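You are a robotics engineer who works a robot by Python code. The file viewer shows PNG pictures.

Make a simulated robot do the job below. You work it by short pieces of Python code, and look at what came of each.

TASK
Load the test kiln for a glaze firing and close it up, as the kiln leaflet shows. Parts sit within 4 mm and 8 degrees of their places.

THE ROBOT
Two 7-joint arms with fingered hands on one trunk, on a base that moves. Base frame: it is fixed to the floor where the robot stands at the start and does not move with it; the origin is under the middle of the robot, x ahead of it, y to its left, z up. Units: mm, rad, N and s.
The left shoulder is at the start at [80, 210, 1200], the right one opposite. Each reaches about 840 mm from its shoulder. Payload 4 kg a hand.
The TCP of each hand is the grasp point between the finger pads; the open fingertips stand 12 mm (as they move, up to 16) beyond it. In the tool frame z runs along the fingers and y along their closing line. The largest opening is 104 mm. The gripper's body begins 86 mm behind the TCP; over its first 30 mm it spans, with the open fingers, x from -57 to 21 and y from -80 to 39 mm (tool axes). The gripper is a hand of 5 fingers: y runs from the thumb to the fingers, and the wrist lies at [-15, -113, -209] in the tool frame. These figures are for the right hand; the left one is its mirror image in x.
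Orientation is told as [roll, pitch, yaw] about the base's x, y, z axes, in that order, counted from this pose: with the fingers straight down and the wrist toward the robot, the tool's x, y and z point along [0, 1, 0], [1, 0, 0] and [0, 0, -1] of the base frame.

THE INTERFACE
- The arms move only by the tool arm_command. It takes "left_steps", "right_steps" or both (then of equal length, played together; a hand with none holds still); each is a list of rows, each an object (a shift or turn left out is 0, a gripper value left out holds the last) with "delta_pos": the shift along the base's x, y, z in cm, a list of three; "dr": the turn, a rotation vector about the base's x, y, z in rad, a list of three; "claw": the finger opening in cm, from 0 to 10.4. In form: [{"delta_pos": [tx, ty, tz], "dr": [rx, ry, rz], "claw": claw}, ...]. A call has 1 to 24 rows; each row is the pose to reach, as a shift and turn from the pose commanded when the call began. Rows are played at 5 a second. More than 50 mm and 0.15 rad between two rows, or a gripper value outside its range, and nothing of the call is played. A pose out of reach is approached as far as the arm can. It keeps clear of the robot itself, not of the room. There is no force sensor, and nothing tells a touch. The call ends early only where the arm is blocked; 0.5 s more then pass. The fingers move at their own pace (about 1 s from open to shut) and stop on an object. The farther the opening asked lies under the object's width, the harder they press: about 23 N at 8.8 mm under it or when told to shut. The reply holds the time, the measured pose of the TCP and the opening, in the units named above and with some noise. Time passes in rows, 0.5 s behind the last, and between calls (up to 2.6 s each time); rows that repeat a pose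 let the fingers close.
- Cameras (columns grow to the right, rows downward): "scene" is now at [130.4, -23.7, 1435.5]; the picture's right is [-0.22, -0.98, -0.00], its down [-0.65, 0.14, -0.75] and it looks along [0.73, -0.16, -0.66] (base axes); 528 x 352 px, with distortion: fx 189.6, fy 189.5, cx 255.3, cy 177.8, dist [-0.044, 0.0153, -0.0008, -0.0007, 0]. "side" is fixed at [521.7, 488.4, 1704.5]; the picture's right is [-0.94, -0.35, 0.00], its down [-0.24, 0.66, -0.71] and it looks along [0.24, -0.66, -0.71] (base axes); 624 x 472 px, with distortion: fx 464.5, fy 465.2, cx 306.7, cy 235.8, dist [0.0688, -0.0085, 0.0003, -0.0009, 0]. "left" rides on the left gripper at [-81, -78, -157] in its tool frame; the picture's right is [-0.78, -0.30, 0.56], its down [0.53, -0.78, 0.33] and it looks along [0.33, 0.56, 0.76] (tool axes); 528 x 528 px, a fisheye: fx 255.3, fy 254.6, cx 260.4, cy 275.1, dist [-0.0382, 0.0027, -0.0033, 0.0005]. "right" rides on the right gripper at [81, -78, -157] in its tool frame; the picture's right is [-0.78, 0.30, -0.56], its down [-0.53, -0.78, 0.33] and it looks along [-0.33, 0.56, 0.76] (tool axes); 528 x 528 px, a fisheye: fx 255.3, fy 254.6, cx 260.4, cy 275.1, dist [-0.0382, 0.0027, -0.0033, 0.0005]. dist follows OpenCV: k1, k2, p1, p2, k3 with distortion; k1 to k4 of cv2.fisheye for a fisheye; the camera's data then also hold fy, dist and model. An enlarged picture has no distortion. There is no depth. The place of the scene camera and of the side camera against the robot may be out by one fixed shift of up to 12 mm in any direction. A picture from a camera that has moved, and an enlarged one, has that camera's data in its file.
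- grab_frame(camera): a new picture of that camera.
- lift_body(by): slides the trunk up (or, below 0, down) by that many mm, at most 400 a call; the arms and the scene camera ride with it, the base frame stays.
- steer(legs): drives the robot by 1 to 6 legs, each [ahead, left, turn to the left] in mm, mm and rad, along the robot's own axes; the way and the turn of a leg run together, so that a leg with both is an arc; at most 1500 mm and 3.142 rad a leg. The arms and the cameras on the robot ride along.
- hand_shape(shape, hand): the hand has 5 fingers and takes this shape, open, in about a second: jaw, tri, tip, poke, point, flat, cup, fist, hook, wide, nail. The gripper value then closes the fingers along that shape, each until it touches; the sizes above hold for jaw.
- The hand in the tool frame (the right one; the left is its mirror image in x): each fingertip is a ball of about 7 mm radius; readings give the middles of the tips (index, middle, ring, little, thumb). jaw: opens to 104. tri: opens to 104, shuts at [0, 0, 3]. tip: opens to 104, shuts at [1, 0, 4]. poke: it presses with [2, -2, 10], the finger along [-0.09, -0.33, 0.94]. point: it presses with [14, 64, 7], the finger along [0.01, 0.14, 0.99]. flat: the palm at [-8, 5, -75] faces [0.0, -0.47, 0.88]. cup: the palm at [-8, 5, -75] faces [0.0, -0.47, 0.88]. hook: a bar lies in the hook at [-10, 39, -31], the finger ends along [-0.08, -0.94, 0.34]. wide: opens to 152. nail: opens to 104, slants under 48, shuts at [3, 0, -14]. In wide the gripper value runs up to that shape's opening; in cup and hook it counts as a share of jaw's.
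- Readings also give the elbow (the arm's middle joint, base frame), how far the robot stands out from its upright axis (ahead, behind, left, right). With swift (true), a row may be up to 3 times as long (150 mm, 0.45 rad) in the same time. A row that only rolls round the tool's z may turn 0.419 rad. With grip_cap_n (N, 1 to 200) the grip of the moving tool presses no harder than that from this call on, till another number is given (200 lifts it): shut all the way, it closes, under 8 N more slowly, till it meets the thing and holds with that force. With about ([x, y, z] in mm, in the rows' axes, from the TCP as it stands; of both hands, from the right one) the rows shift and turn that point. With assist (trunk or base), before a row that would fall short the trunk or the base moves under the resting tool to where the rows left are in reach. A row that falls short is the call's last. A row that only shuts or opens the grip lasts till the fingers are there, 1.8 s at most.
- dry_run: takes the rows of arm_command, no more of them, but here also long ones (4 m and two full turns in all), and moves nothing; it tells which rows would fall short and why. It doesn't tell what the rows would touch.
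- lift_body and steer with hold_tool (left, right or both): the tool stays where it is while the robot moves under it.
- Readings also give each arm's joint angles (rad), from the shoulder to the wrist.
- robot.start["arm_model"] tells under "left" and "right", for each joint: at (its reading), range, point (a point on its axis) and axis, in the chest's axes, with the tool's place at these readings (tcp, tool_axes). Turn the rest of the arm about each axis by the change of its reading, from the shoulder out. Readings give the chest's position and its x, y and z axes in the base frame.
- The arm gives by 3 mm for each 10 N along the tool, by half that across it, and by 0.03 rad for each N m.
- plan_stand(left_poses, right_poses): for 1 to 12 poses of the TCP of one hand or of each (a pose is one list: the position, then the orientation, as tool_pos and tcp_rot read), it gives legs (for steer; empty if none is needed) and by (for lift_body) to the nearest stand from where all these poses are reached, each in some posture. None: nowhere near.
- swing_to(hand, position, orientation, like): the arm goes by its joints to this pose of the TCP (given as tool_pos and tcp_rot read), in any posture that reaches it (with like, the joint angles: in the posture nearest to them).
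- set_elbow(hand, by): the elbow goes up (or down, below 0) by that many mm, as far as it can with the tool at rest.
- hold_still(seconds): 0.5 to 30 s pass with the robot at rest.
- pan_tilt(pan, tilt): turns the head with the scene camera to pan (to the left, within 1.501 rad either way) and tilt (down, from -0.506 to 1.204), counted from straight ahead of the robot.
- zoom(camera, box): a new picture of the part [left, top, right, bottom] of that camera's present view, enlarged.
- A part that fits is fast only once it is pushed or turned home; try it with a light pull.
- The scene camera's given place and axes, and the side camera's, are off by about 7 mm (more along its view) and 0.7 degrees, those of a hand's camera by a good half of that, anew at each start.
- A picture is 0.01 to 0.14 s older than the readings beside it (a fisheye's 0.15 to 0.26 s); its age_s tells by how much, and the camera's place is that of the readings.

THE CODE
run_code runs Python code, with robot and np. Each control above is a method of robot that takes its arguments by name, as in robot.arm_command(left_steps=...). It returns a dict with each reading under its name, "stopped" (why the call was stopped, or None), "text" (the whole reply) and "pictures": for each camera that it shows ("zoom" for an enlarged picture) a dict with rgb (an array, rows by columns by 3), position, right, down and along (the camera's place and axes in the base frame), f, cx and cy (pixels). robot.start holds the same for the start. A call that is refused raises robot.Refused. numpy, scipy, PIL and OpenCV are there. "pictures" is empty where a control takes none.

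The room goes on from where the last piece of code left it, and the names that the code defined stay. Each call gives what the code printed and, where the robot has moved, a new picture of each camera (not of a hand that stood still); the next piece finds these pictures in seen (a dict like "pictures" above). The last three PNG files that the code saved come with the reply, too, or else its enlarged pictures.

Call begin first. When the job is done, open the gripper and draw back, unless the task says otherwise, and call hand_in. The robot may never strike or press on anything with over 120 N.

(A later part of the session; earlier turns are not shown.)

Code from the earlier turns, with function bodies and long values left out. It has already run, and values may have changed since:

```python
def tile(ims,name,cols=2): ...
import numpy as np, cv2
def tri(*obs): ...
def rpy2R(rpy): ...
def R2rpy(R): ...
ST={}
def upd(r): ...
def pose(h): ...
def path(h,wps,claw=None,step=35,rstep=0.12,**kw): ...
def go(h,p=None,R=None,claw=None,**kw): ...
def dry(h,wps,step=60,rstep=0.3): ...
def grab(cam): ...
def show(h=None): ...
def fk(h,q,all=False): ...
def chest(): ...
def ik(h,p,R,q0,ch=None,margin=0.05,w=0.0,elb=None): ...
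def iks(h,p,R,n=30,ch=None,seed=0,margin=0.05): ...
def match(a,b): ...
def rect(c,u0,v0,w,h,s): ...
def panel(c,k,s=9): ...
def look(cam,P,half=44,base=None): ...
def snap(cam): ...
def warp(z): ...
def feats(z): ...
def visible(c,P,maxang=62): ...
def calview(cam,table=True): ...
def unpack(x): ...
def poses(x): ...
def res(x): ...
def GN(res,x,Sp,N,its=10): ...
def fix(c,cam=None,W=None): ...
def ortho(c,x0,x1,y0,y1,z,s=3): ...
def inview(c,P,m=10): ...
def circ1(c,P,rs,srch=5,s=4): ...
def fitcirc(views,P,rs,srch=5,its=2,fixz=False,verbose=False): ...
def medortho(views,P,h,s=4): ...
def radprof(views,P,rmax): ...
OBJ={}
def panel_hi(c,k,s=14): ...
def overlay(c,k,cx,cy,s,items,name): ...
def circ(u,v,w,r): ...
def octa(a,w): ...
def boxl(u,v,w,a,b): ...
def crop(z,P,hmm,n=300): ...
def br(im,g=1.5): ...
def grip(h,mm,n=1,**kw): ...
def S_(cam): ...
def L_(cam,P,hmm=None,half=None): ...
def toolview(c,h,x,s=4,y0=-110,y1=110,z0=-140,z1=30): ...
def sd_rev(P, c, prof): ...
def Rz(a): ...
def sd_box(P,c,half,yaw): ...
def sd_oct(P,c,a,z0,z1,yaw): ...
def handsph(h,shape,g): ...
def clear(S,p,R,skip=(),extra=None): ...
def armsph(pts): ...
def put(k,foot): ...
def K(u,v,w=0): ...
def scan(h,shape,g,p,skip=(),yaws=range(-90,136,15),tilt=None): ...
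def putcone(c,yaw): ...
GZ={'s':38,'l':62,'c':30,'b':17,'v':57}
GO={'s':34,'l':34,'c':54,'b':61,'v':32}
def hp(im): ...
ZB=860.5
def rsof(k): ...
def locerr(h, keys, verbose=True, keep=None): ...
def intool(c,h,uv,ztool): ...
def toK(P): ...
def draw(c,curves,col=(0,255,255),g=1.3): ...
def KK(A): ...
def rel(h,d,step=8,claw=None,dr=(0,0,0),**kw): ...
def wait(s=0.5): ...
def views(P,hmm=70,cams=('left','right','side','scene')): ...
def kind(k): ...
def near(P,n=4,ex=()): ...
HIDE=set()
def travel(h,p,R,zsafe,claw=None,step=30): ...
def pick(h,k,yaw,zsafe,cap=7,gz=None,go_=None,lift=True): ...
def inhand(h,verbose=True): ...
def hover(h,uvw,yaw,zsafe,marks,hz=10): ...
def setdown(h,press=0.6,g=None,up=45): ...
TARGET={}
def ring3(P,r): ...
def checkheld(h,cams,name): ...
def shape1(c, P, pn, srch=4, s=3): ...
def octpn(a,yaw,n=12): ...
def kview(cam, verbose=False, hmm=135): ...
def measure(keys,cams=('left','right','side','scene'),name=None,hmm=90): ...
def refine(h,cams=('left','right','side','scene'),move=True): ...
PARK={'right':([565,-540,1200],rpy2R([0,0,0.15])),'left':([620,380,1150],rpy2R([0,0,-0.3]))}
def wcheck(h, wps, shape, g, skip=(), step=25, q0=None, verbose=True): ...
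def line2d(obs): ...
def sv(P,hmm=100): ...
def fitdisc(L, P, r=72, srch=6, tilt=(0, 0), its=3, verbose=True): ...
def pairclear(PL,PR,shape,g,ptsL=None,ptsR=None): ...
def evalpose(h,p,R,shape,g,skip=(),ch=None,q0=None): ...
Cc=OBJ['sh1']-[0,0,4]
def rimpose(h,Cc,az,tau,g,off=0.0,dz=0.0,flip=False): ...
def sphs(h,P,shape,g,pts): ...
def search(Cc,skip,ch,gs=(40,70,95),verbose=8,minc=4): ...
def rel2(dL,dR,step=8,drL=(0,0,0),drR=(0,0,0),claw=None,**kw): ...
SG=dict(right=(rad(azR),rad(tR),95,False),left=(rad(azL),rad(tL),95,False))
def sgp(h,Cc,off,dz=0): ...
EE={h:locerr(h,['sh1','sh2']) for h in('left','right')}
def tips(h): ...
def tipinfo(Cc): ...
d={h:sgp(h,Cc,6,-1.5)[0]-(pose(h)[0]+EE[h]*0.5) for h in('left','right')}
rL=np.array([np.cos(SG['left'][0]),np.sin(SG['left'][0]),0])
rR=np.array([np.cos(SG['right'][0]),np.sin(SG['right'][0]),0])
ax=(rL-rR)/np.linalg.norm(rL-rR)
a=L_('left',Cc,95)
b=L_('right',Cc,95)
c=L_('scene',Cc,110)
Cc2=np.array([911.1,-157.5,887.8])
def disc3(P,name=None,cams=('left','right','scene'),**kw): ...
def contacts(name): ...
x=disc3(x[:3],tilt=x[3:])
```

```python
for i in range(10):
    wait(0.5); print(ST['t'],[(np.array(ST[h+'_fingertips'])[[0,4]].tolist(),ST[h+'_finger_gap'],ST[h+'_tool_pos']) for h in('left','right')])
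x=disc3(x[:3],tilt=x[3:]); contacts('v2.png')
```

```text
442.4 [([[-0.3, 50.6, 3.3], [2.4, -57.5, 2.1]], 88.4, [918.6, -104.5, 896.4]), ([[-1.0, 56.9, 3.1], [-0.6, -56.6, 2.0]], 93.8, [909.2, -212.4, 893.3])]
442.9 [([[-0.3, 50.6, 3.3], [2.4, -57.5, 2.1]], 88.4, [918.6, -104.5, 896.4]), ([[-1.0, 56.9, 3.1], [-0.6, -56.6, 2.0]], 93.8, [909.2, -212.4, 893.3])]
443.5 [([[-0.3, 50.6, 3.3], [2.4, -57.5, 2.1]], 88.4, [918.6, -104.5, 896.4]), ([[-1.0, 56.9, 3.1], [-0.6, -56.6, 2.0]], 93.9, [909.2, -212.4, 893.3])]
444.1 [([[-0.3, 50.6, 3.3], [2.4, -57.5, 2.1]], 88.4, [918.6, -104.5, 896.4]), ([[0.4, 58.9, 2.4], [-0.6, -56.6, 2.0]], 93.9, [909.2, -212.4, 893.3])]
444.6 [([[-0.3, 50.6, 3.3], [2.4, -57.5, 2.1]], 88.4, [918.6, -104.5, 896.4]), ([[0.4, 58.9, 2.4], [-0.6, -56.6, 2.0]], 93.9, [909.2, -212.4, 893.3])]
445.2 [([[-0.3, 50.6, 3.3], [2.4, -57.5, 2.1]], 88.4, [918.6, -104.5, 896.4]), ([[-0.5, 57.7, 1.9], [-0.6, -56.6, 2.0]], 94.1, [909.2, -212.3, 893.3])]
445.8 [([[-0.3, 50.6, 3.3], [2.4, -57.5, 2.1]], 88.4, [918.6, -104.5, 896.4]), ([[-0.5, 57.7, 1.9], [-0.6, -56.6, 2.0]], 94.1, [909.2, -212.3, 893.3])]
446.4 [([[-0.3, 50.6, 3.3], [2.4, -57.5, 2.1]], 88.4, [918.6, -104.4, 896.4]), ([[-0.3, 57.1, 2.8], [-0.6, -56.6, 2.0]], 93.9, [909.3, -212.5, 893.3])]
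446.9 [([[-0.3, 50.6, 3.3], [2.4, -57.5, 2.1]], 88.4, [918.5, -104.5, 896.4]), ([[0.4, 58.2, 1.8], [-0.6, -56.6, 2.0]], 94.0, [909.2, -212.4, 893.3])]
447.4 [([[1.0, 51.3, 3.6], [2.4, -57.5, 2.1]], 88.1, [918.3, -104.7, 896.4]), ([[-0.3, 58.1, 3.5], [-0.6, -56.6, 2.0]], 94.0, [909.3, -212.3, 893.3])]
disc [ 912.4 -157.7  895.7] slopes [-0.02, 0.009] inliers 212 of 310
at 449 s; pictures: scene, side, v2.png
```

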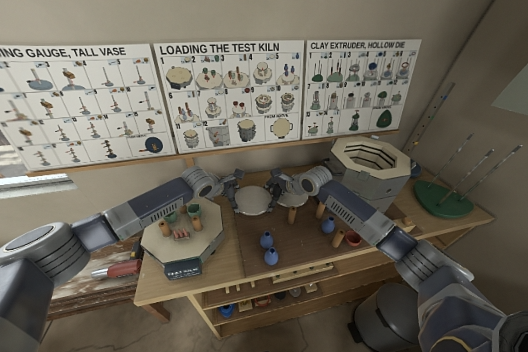

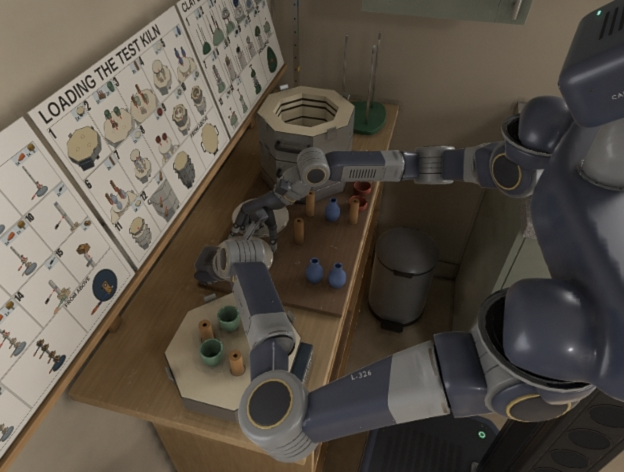

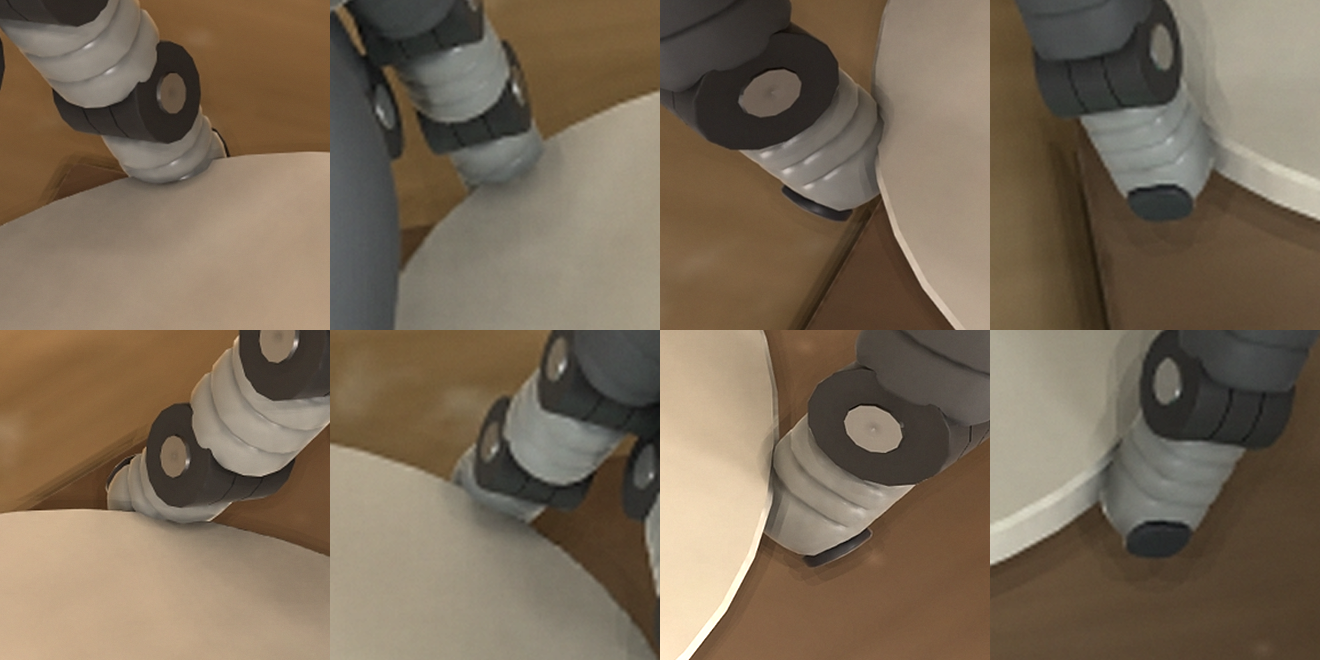

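```python
rel2([0,0,-5.5],[0,0,-5.5],step=1.5); wait()
rel2(ax*14,-ax*14,step=1.5); wait(1)
x=disc3([911,-157.5,892],'v1.png'); OBJ['sh1']=x[:3].copy(); Cc=np.r_[x[:2],887.9]; tipinfo(Cc); print(ST['left_finger_gap'],ST['right_finger_gap'])
```

```text
disc [ 911.1 -159.9  891.8] slopes [0.006, -0.002] inliers 302 of 352
left r [83.4 82.2] dz [0.6 1.8] az [ 43.  123.9] tool [[-0.1, 52.1, 4.2], [-0.7, -55.3, 3.0]] tcp [920.4 -95.8 892.3]
right r [81.8 82.8] dz [-2.5 -1.2] az [ -50.5 -133.7] tool [[0.0, 55.2, 3.7], [0.4, -54.2, 3.0]] tcp [ 908.  -223.1  888.9]
95.1 91.7
at 456 s; pictures: scene, right, left, side, v1.png
```

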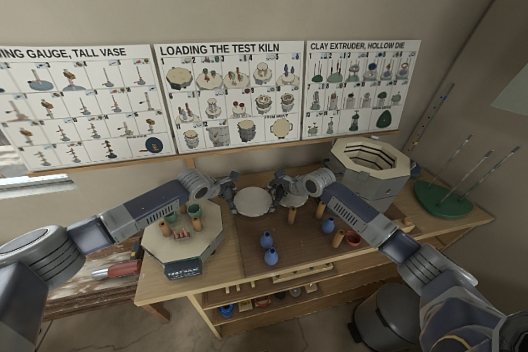

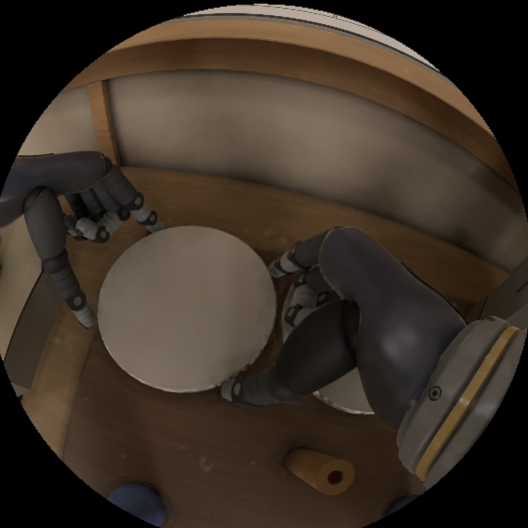

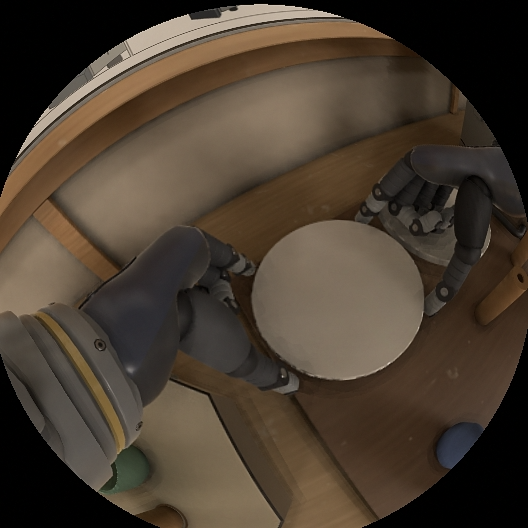

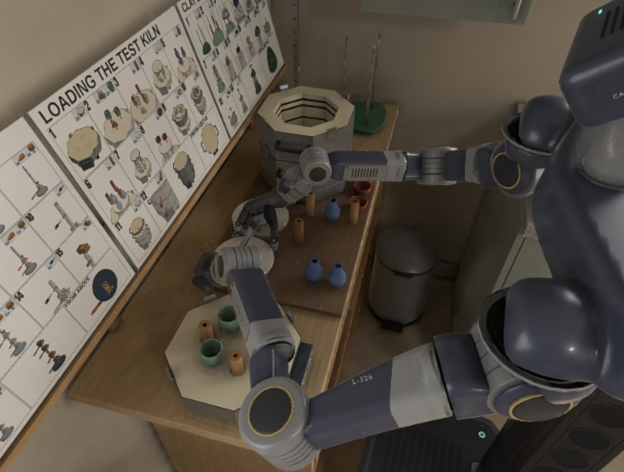

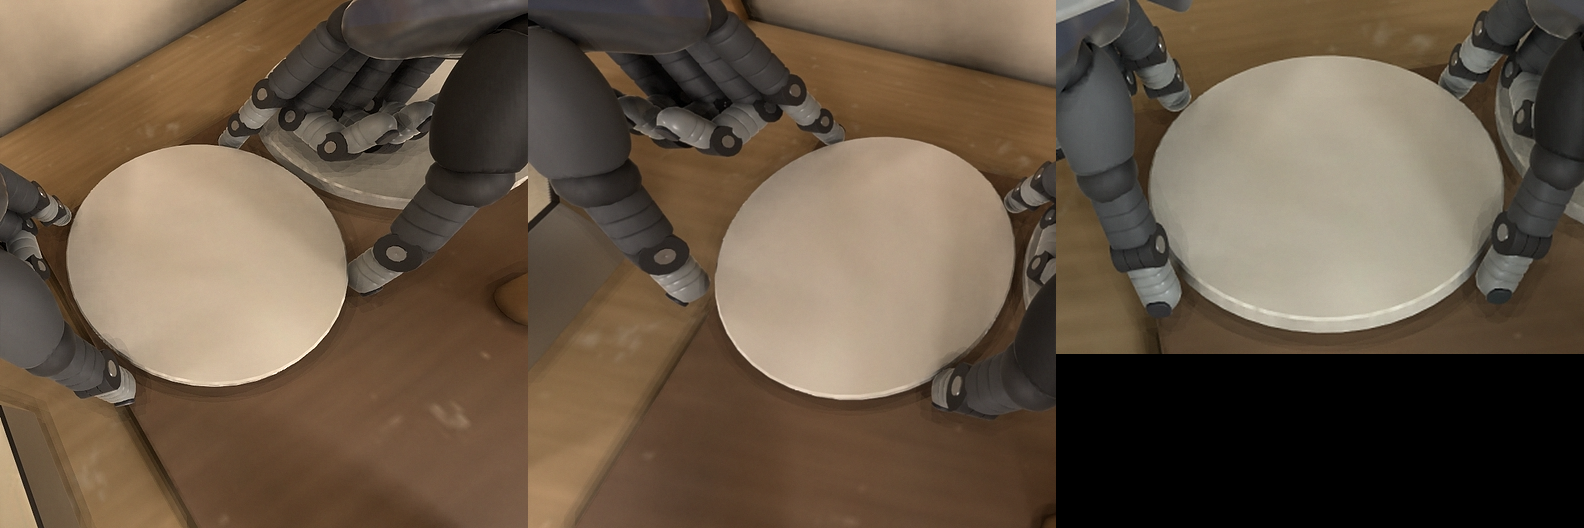

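```python
def grip2(mm,n=3,**kw): return upd(robot.arm_command(left_steps=[{'claw':mm/10}]*n,right_steps=[{'claw':mm/10}]*n,**kw))
grip2(104,3); wait(); tipinfo(Cc)
EE={h:locerr(h,['sh1']) for h in('left','right')}
d={h:sgp(h,Cc,-1,-2)[0]-(pose(h)[0]+EE[h]*0.5) for h in('left','right')}; print(d)
rel2(d['left'],d['right'],step=2); wait(); tipinfo(Cc)
grip2(0,5,grip_cap_n=6); wait(1); print('shut',ST['left_finger_gap'],ST['right_finger_gap']); tipinfo(Cc)
x=disc3(Cc+[0,0,4]); contacts('v2.png')
```

```text
left r [86.  84.5] dz [1.8 3.1] az [ 41.4 125.5] tool [[-0.2, 55.7, 2.9], [-1.0, -58.5, 1.7]] tcp [920.3 -95.8 892.3]
right r [84.7 87.1] dz [-0.4  0.1] az [ -49.8 -136.2] tool [[-0.1, 57.7, 1.4], [0.6, -60.0, 1.9]] tcp [ 908.1 -223.4  889.1]
left landmarks [('sh1', [-0.3, 0.0], 3.29)] -> [-0.2  0.  -0.1]
right landmarks [('sh1', [0.2, 0.5], 3.4)] -> [0.1 0.4 0.2]
{'left': array([-2.6, -7. , -3. ]), 'right': array([ 1.4,  5.5, -0.1])}
left r [77.7 83.4] dz [-3.6 -2. ] az [ 40.9 131.1] tool [[-0.2, 55.7, 2.9], [-1.0, -58.5, 1.7]] tcp [ 914.6 -101.8  887. ]
right r [82.7 83.2] dz [-1.4 -0.9] az [ -47.1 -137.5] tool [[-0.1, 57.7, 1.4], [0.6, -60.0, 1.9]] tcp [ 909.7 -219.4  888.1]
shut 91.7 86.4
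left r [76.4 77.5] dz [-3.8 -3.8] az [ 43.7 124.1] tool [[0.1, 50.5, 4.8], [1.0, -48.9, 4.3]] tcp [ 916.3 -100.2  888.5]
right r [76.4 77.4] dz [-1.9 -2.4] az [ -50.5 -131.3] tool [[0.3, 49.7, 3.7], [-2.2, -50.0, 3.5]] tcp [ 910.  -219.3  889.4]
disc [ 911.4 -159.5  892.2] slopes [0.005, 0.01] inliers 297 of 340
at 467 s; pictures: scene, right, left, side, v2.png
```

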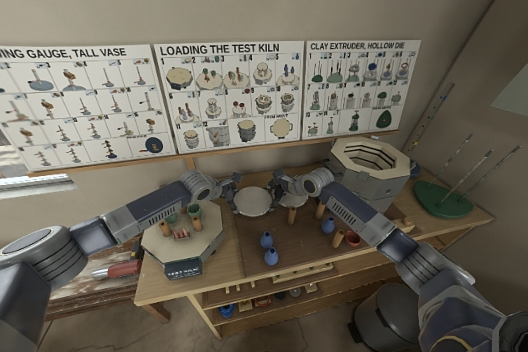

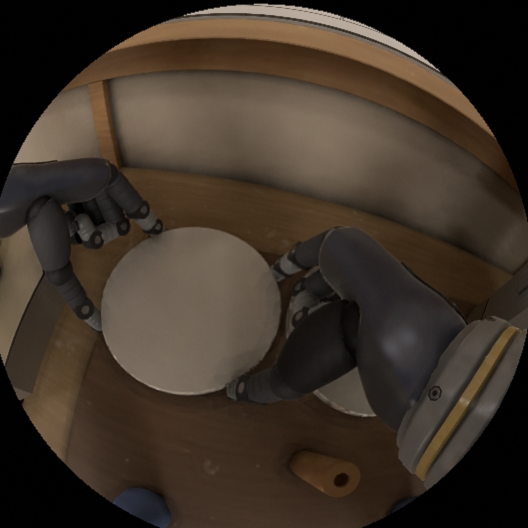

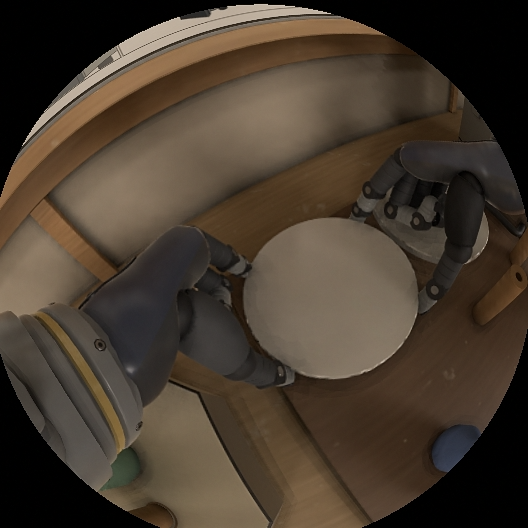

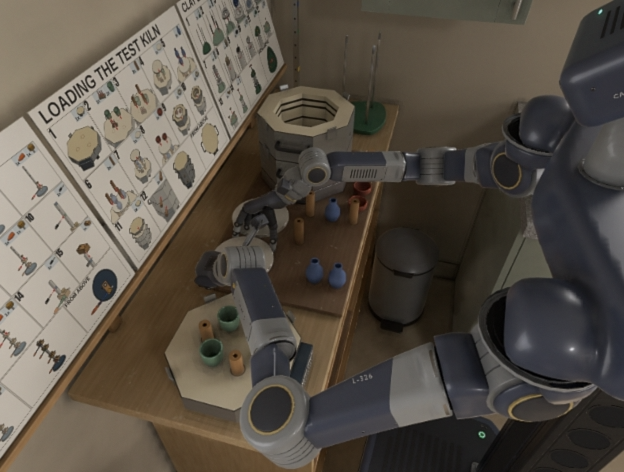

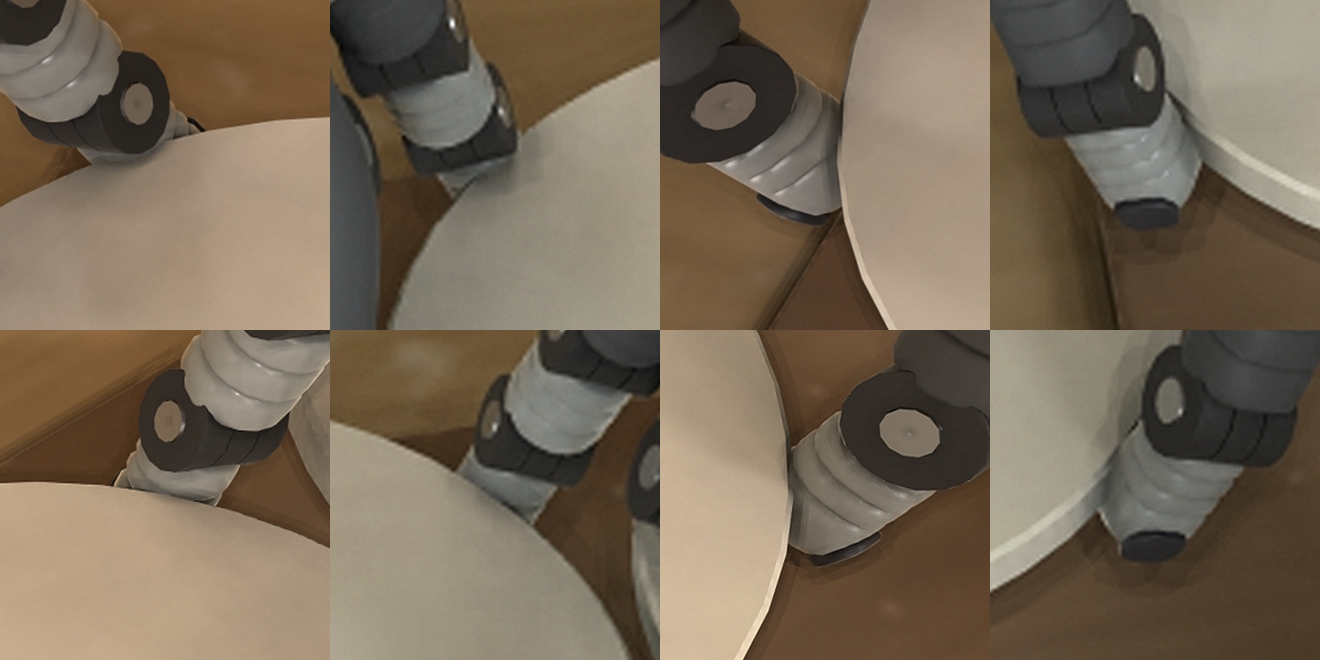

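```python
rel2([0,0,8],[0,0,8],step=1.5); wait(1); x=disc3(Cc+[0,0,11]); tipinfo(x[:3]-[0,0,4]); print(ST['left_finger_gap'],ST['right_finger_gap'])
for d_ in([-10,0,0],[10,0,0],[0,0,12],[0,0,-12]): rel2(d_,d_,step=12)
wait(4); x=disc3(x[:3],tilt=x[3:]); tipinfo(x[:3]-[0,0,4]); print(ST['left_finger_gap'],ST['right_finger_gap']); contacts('v2.png')
```

```text
disc [ 911.4 -159.3  897.6] slopes [-0.001, -0.004] inliers 297 of 342
left r [74.9 77.5] dz [-2.5 -2.5] az [ 46.5 122.8] tool [[0.8, 46.7, 4.3], [1.6, -47.4, 3.8]] tcp [916.6 -99.2 895.3]
right r [76.3 76.9] dz [-2.9 -0.6] az [ -51.7 -130.9] tool [[-1.1, 48.5, 4.7], [-1.4, -49.2, 2.9]] tcp [ 910.3 -219.   895.8]
91.2 86.8
disc [ 911.4 -159.9  897.6] slopes [0.002, -0.01] inliers 254 of 341
left r [76.4 76.8] dz [-4.8 -4.3] az [ 45.9 120.7] tool [[1.0, 47.8, 4.6], [2.0, -45.2, 3.7]] tcp [917.1 -99.2 893.5]
right r [75.9 77.3] dz [-2.1 -0.8] az [ -52.3 -131. ] tool [[-0.2, 48.0, 4.0], [-1.4, -49.2, 2.9]] tcp [ 909.8 -220.   895.6]
92.4 85.0
at 477 s; pictures: scene, right, left, side, v2.png
```

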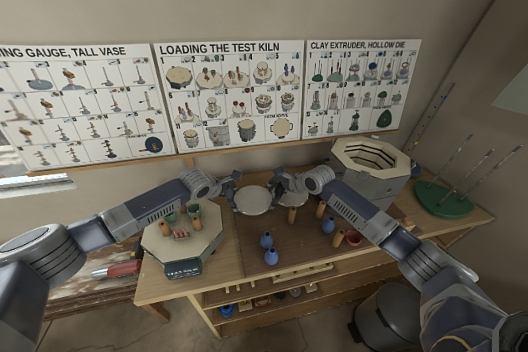

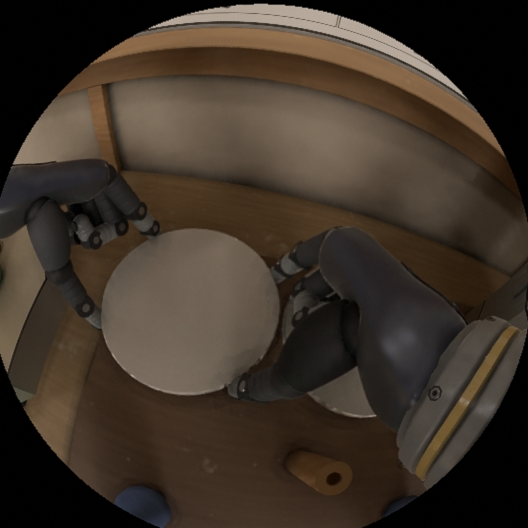

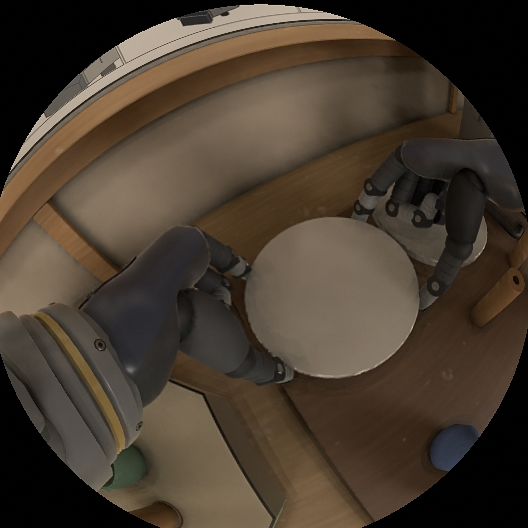

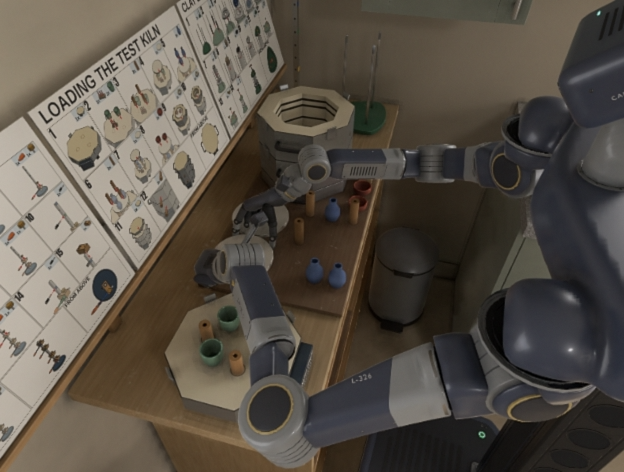

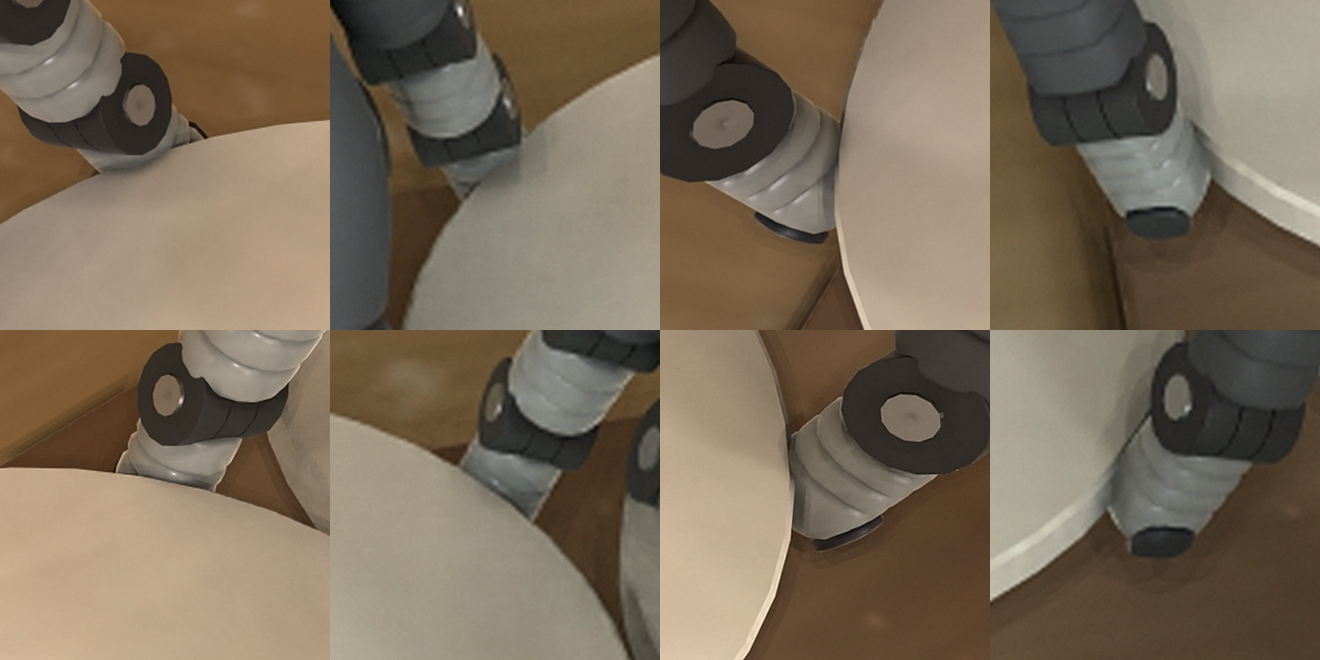

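```python
def check2(ds,shape,g,skip):
    ok=True
    for h in('left','right'):
        p,R=pose(h); wp=[(p+np.sum(ds[:i+1],0),R) for i in range(len(ds))]
        c=wcheck(h,wp,shape,g,skip); ok&=c>4
    rows=[{'delta_pos':list(map(float,np.sum(ds[:i+1],0)/10))} for i in range(len(ds))]
    t=robot.dry_run(left_steps=rows,right_steps=rows)['text']; print(t.split('\n')[0]); return ok and 'every row' in t
SH1=K(0,0,48.3+8)
ds=[np.array(a,float) for a in([0,0,55],[-35,10,52])]; ds.append(np.r_[SH1[:2]-x[:2]-np.sum(ds,0)[:2],0]); ds.append(np.array([0,0,-18.]))
if check2(ds,'tip',85,('sh1',)):
    xx=x.copy()
    for d_ in ds:
        rel2(d_,d_,step=10); xx[:3]+=d_; print(ST['left_finger_gap'],ST['right_finger_gap'],pose('left')[0]-pose('right')[0])
    wait(); x=disc3(xx[:3],'v1.png'); tipinfo(x[:3]-[0,0,4]); print(x[:3]-SH1)
```

```text
clearance (11.0, 's1', [820.0, 133.0, 982.0]) joint margin 0.71 q [1.16, 1.29, -1.42, 1.73, 1.34, -1.02, 0.54] elbow [ 473.  399. 1111.]
clearance (16.4, 's3', [813.0, 12.0, 985.0]) joint margin 0.7 q [0.25, 1.17, -1.31, 1.66, 0.64, -1.27, 1.52] elbow [ 639. -377. 1077.]
every row is in reach
91.3 84.6 [  5.9 121.   -2.3]
91.3 84.5 [  7.  121.1   0.1]
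90.7 86.9 [  7.6 120.3  -1.7]
90.7 86.9 [  7.3 119.7  -2.1]
disc [814.6  74.6 985.3] slopes [-0.005, -0.005] inliers 147 of 250
left r [74.8 76.1] dz [-3.5 -2.9] az [ 45.7 121.9] tool [[1.0, 47.8, 4.6], [2.0, -45.2, 3.7]] tcp [819.4 133.9 982.5]
right r [76.  78.4] dz [-1.6  0.1] az [ -53.6 -130.6] tool [[-1.7, 47.8, 4.8], [-2.9, -48.3, 3.1]] tcp [812.   14.4 985.1]
[0.2 2.3 9.1]
at 487 s; pictures: scene, right, left, side, v1.png
```

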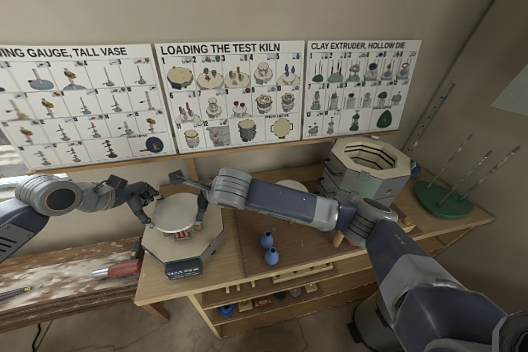

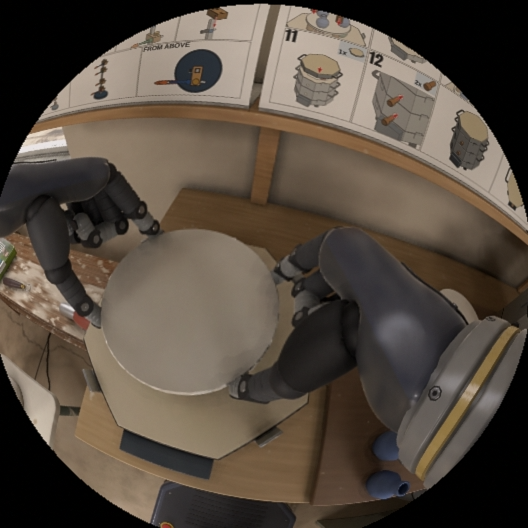

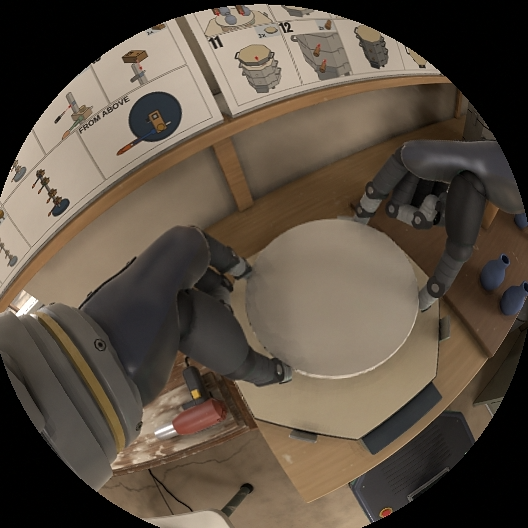

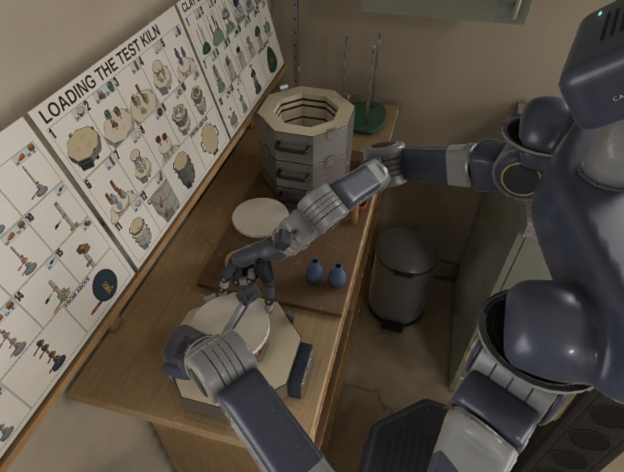

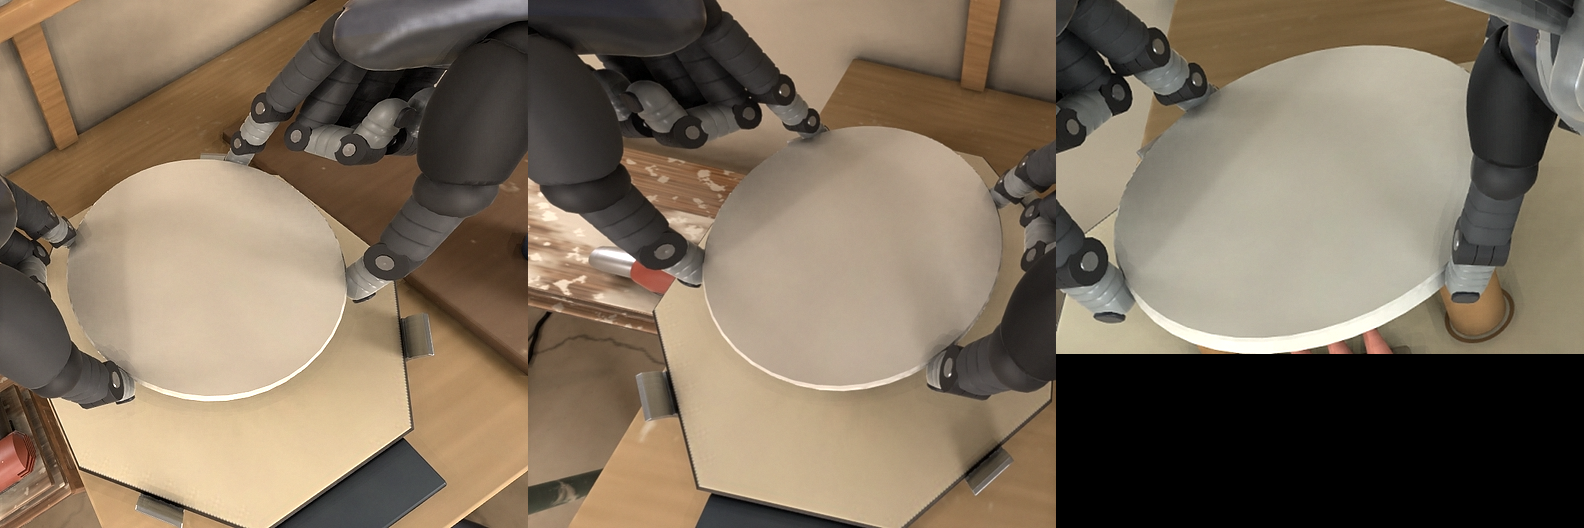

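```python
def kdisc(P,T,name=None,cams=('left','right','scene'),tilt=(0,0),srch=3):
    L=[]
    for cam in cams:
        z=kview(cam,hmm=135 if cam in('side','scene') else 150)
        if z is None: continue
        zz=L_(cam,P,95 if cam in('left','right') else 115); zz['position']=zz['position']+z['E']; L.append(zz); print(cam,z['E'][:2],end=' ')
    x=fitdisc(L,P,tilt=tilt,srch=srch); print('  off target',x[:3]-T)
    if name: tile([draw(z,[ring3([T[0],T[1],x[2]],72)],g=1.2) for z in L],name,3 if len(L)!=4 else 2)
    return x
x=kdisc(x[:3],SH1)
d=SH1-x[:3]+[0,0,4]; rel2(d,d,step=2); wait()
x=kdisc(SH1+[0,0,4],SH1,'v1.png')
```

```text
left [ 0.1 -0.3] right [-1.4 -0.4] scene [ 0.4 -0.3] disc [814.2  74.1 985.8] slopes [-0.006, -0.001] inliers 216 of 262
  off target [-0.3  1.8  9.6]
left [-1.1 -0.7] right [-0.3  0.5] scene [-0.1 -0.3] disc [814.8  71.2 980.1] slopes [-0.006, 0.003] inliers 186 of 253
  off target [ 0.4 -1.   3.9]
at 488 s; pictures: scene, right, left, side, v1.png
```

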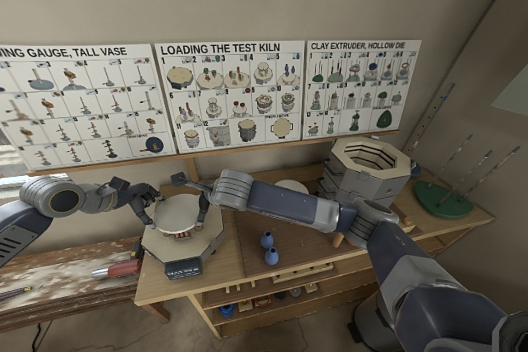

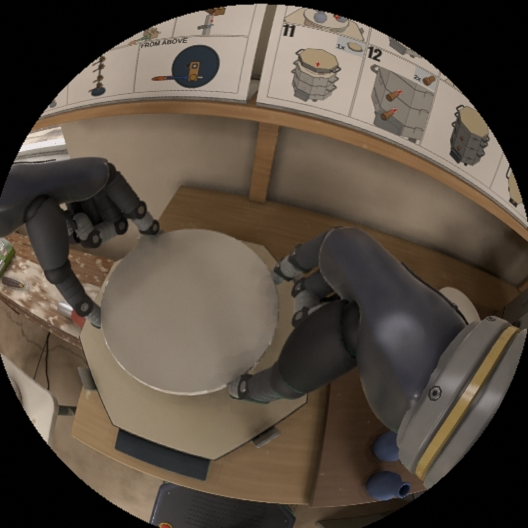

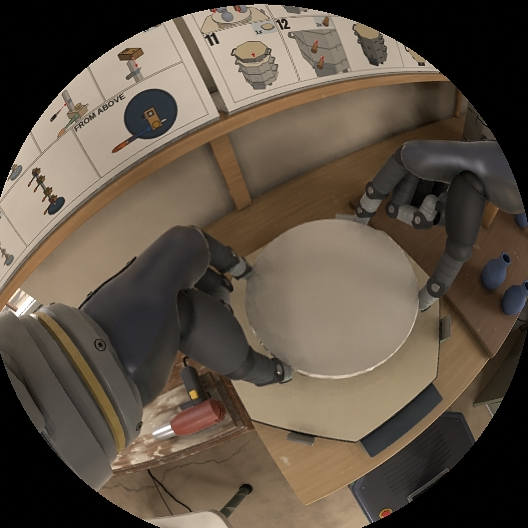

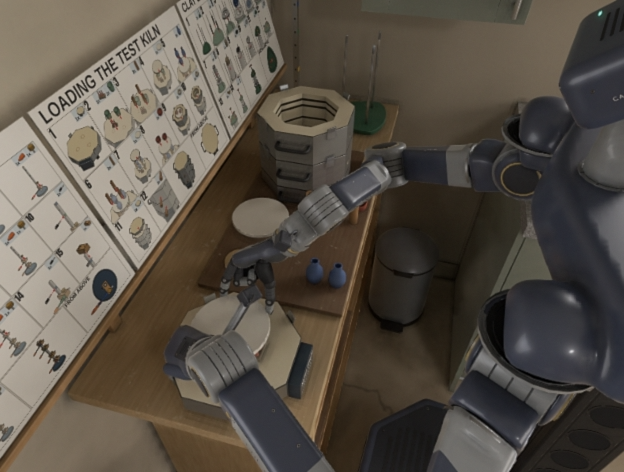

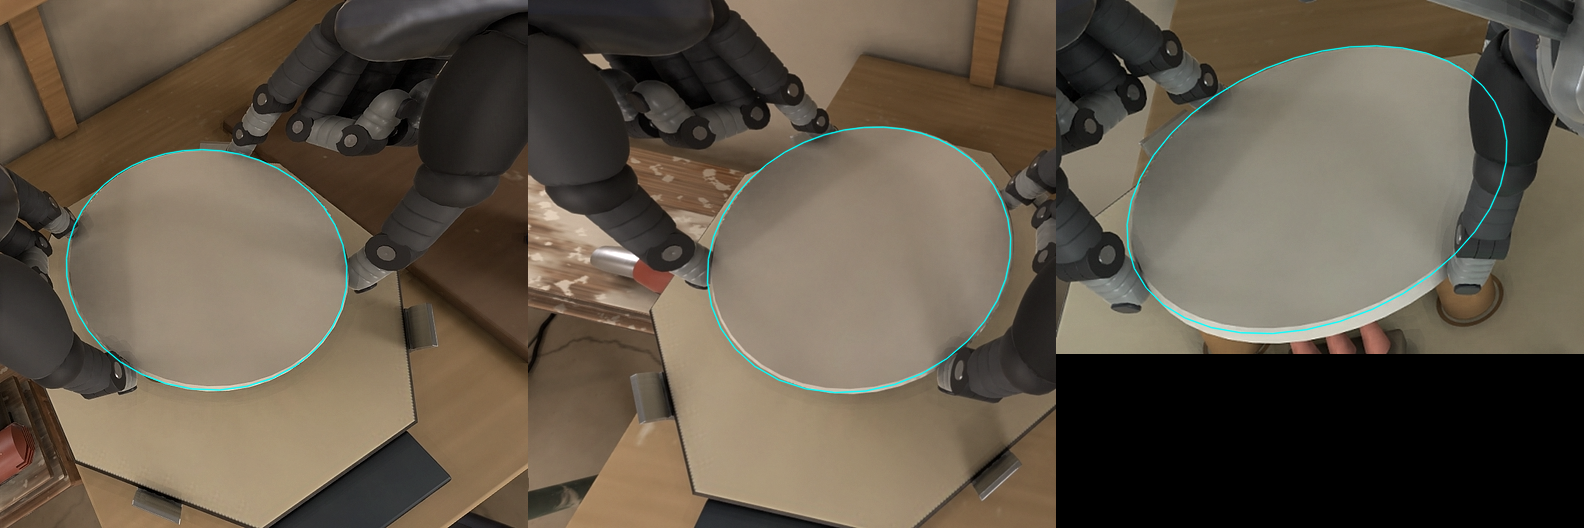

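```python
rel2([-0.4,0.8,-6.2],[-0.4,0.8,-6.2],step=1.2); wait()
x=kdisc(SH1,SH1)
grip2(0,3,grip_cap_n=2); wait(); grip2(104,4); wait(); tipinfo(SH1-[0,0,4])
rel2(ax*14,-ax*14,step=2); rel2(ax*15+[0,0,45],-ax*15+[0,0,45],step=10); wait()
x=kdisc(SH1,SH1,'v1.png')
```

```text
left [-1.6 -0.1] right [-0.9  0.8] scene [ 0.5 -0.3] disc [814.7  72.6 976.5] slopes [-0.001, 0.007] inliers 216 of 255
  off target [0.2 0.3 0.3]
left r [79.3 83.9] dz [-1.8 -1.6] az [ 39.5 130.8] tool [[0.2, 58.3, 3.2], [0.6, -58.5, 2.5]] tcp [817.8 129.9 973.3]
right r [82.4 82.6] dz [-2.1 -0.9] az [ -46.7 -137. ] tool [[0.0, 58.5, 2.9], [-0.1, -58.5, 2.3]] tcp [812.5  12.9 973. ]
left [0.4 0.1] right [-1.   0.8] scene [ 0.3 -0.2] disc [814.   72.9 976.6] slopes [0.002, -0.001] inliers 285 of 330
  off target [-0.5  0.6  0.3]
at 503 s; pictures: scene, right, left, side, v1.png
```

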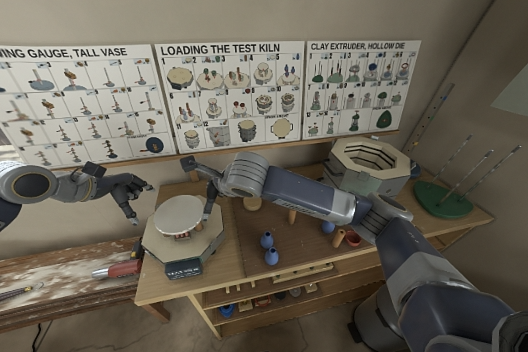

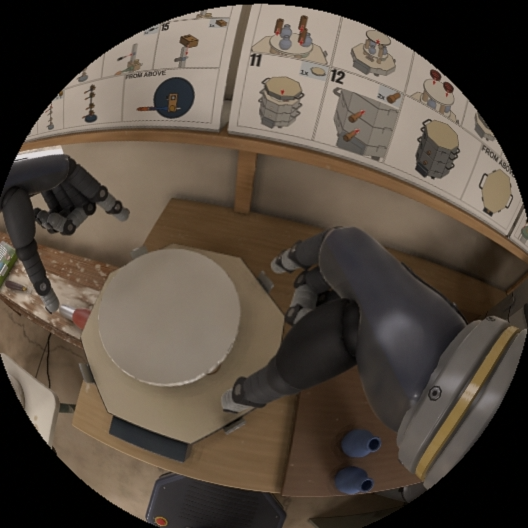

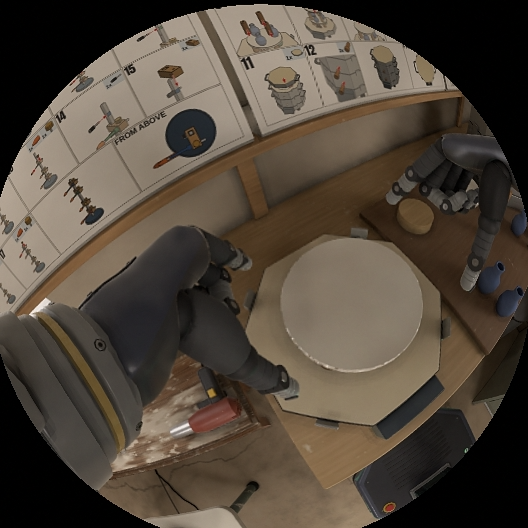

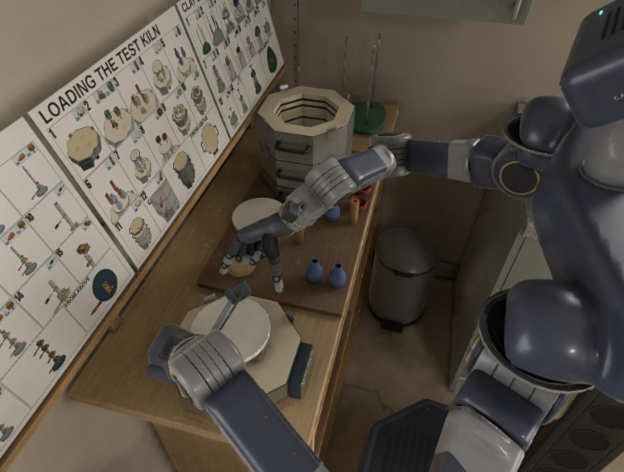

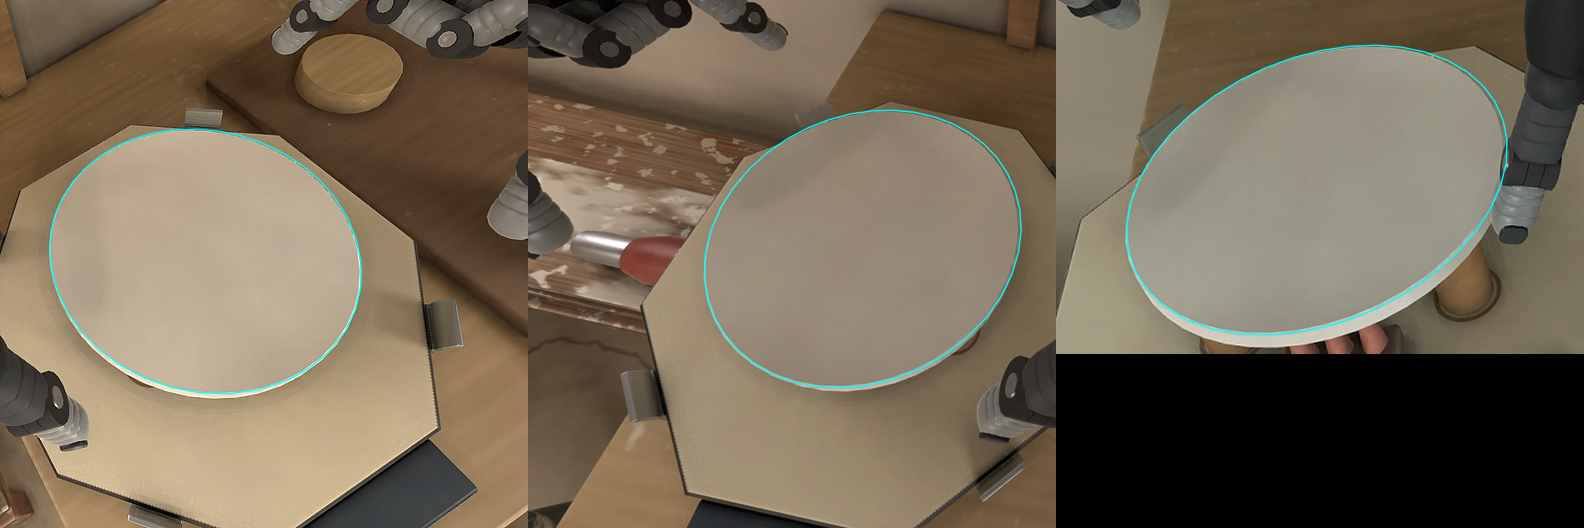

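```python
OBJ['sh1']=x[:3].copy(); TARGET['sh1']=SH1; put('sh1',x[:3]-[0,0,8]); W1=56.5
for k in('s1','s2','s3','c1','c2','cR','cB','cL'): HIDE.add(k)
path('left',[([760,230,1090],rpy2R([-0.2,0,-0.2])),PARK['left']]); go('right',[740,-200,1080],rpy2R([0,0,0.3]))
for h in('left','right'): upd(robot.hand_shape(shape='tri',hand=h))
GZ['v']=56; GO['v']=30
for k in ['v1','v2','v3']:
    for h in['right','left']: print(k,h,scan(h,'tri',30,[*OBJ[k][:2],ZB+GZ['v']+3.5],skip=(k,)))
VU={'L':(-39,22.5),'R':(39,22.5),'F':(0,-45)}
for k,(u,v) in VU.items(): print(k,scan('right','tri',30,K(u,v,W1+59.5)))
```

```text
v1 right -90:26.9v2! -75:32.1v2! -60:27.0v2! -45:22.3v2! -30:16.1v2! -15:11.0v2 0:8.3v2 15:9.0v2 30:12.9v2 45:18.7v2 60:24.2v2 75:29.2v2 90:30.0v2 105:24.7v2 120:20.0v2 135:13.9v2
v1 left -90:26.9v2 -75:32.1v2 -60:27.0v2 -45:22.3v2 -30:16.1v2 -15:11.0v2 0:8.3v2 15:9.0v2 30:12.9v2! 45:18.7v2! 60:24.2v2! 75:29.2v2! 90:30.0v2! 105:24.7v2!
v2 right -75:24.7v1! -60:20.0v1! -45:13.9v1! -30:7.8v1! -15:5.2v1! 0:5.0v1 15:0.7v1 30:2.4v1 45:9.2v1 60:17.6v1 75:21.9v1 90:26.9v1 105:32.1v1 120:27.0v1 135:22.3v1
v2 left -90:30.0v1 -75:24.7v1 -60:20.0v1 -45:14.3v1 -30:5.9v1 -15:0.9v1 0:1.8v1 15:5.7v1! 30:5.8v1! 45:10.0v1! 60:16.9v1! 75:21.9v1! 90:26.9v1! 135:22.3v1!
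v3 right -90:24.2l3! -75:25.5stab1! -60:18.7stab1! -45:15.4stab1 -30:11.3l2 -15:8.3l2 0:6.1l3 15:1.8l2 30:4.0l2 45:9.1handles 60:4.3stab1 75:-13.9stab1 90:-30.2stab1 105:-39.9stab1 120:-36.1stack! 135:-36.2stack!
v3 left -90:13.9handles! -75:9.3handles! -60:7.4handles -45:14.7handles -30:8.9l2 -15:2.6l2! 0:2.7l2!
L -30:48.4sh1! -15:48.4sh1 0:48.4sh1 15:48.4sh1 30:48.4sh1 45:48.4sh1 60:48.4sh1 75:48.4sh1 90:48.4sh1 105:48.4sh1!
R -60:48.4sh1! -45:48.4sh1! -30:48.4sh1 -15:48.4sh1 0:48.4sh1 15:48.4sh1 30:48.4sh1 45:48.4sh1 60:48.4sh1 75:48.4sh1 90:48.4sh1 105:48.4sh1 120:35.9poster!
F -75:48.4sh1! -60:48.4sh1! -45:48.4sh1! -30:48.4sh1! -15:48.4sh1! 0:48.4sh1 15:48.4sh1 30:48.4sh1 45:48.4sh1 60:48.4sh1 75:48.4sh1 90:48.4sh1 105:48.4sh1 120:48.4sh1 135:48.4sh1!
at 509 s; pictures: scene, right, left, side
```

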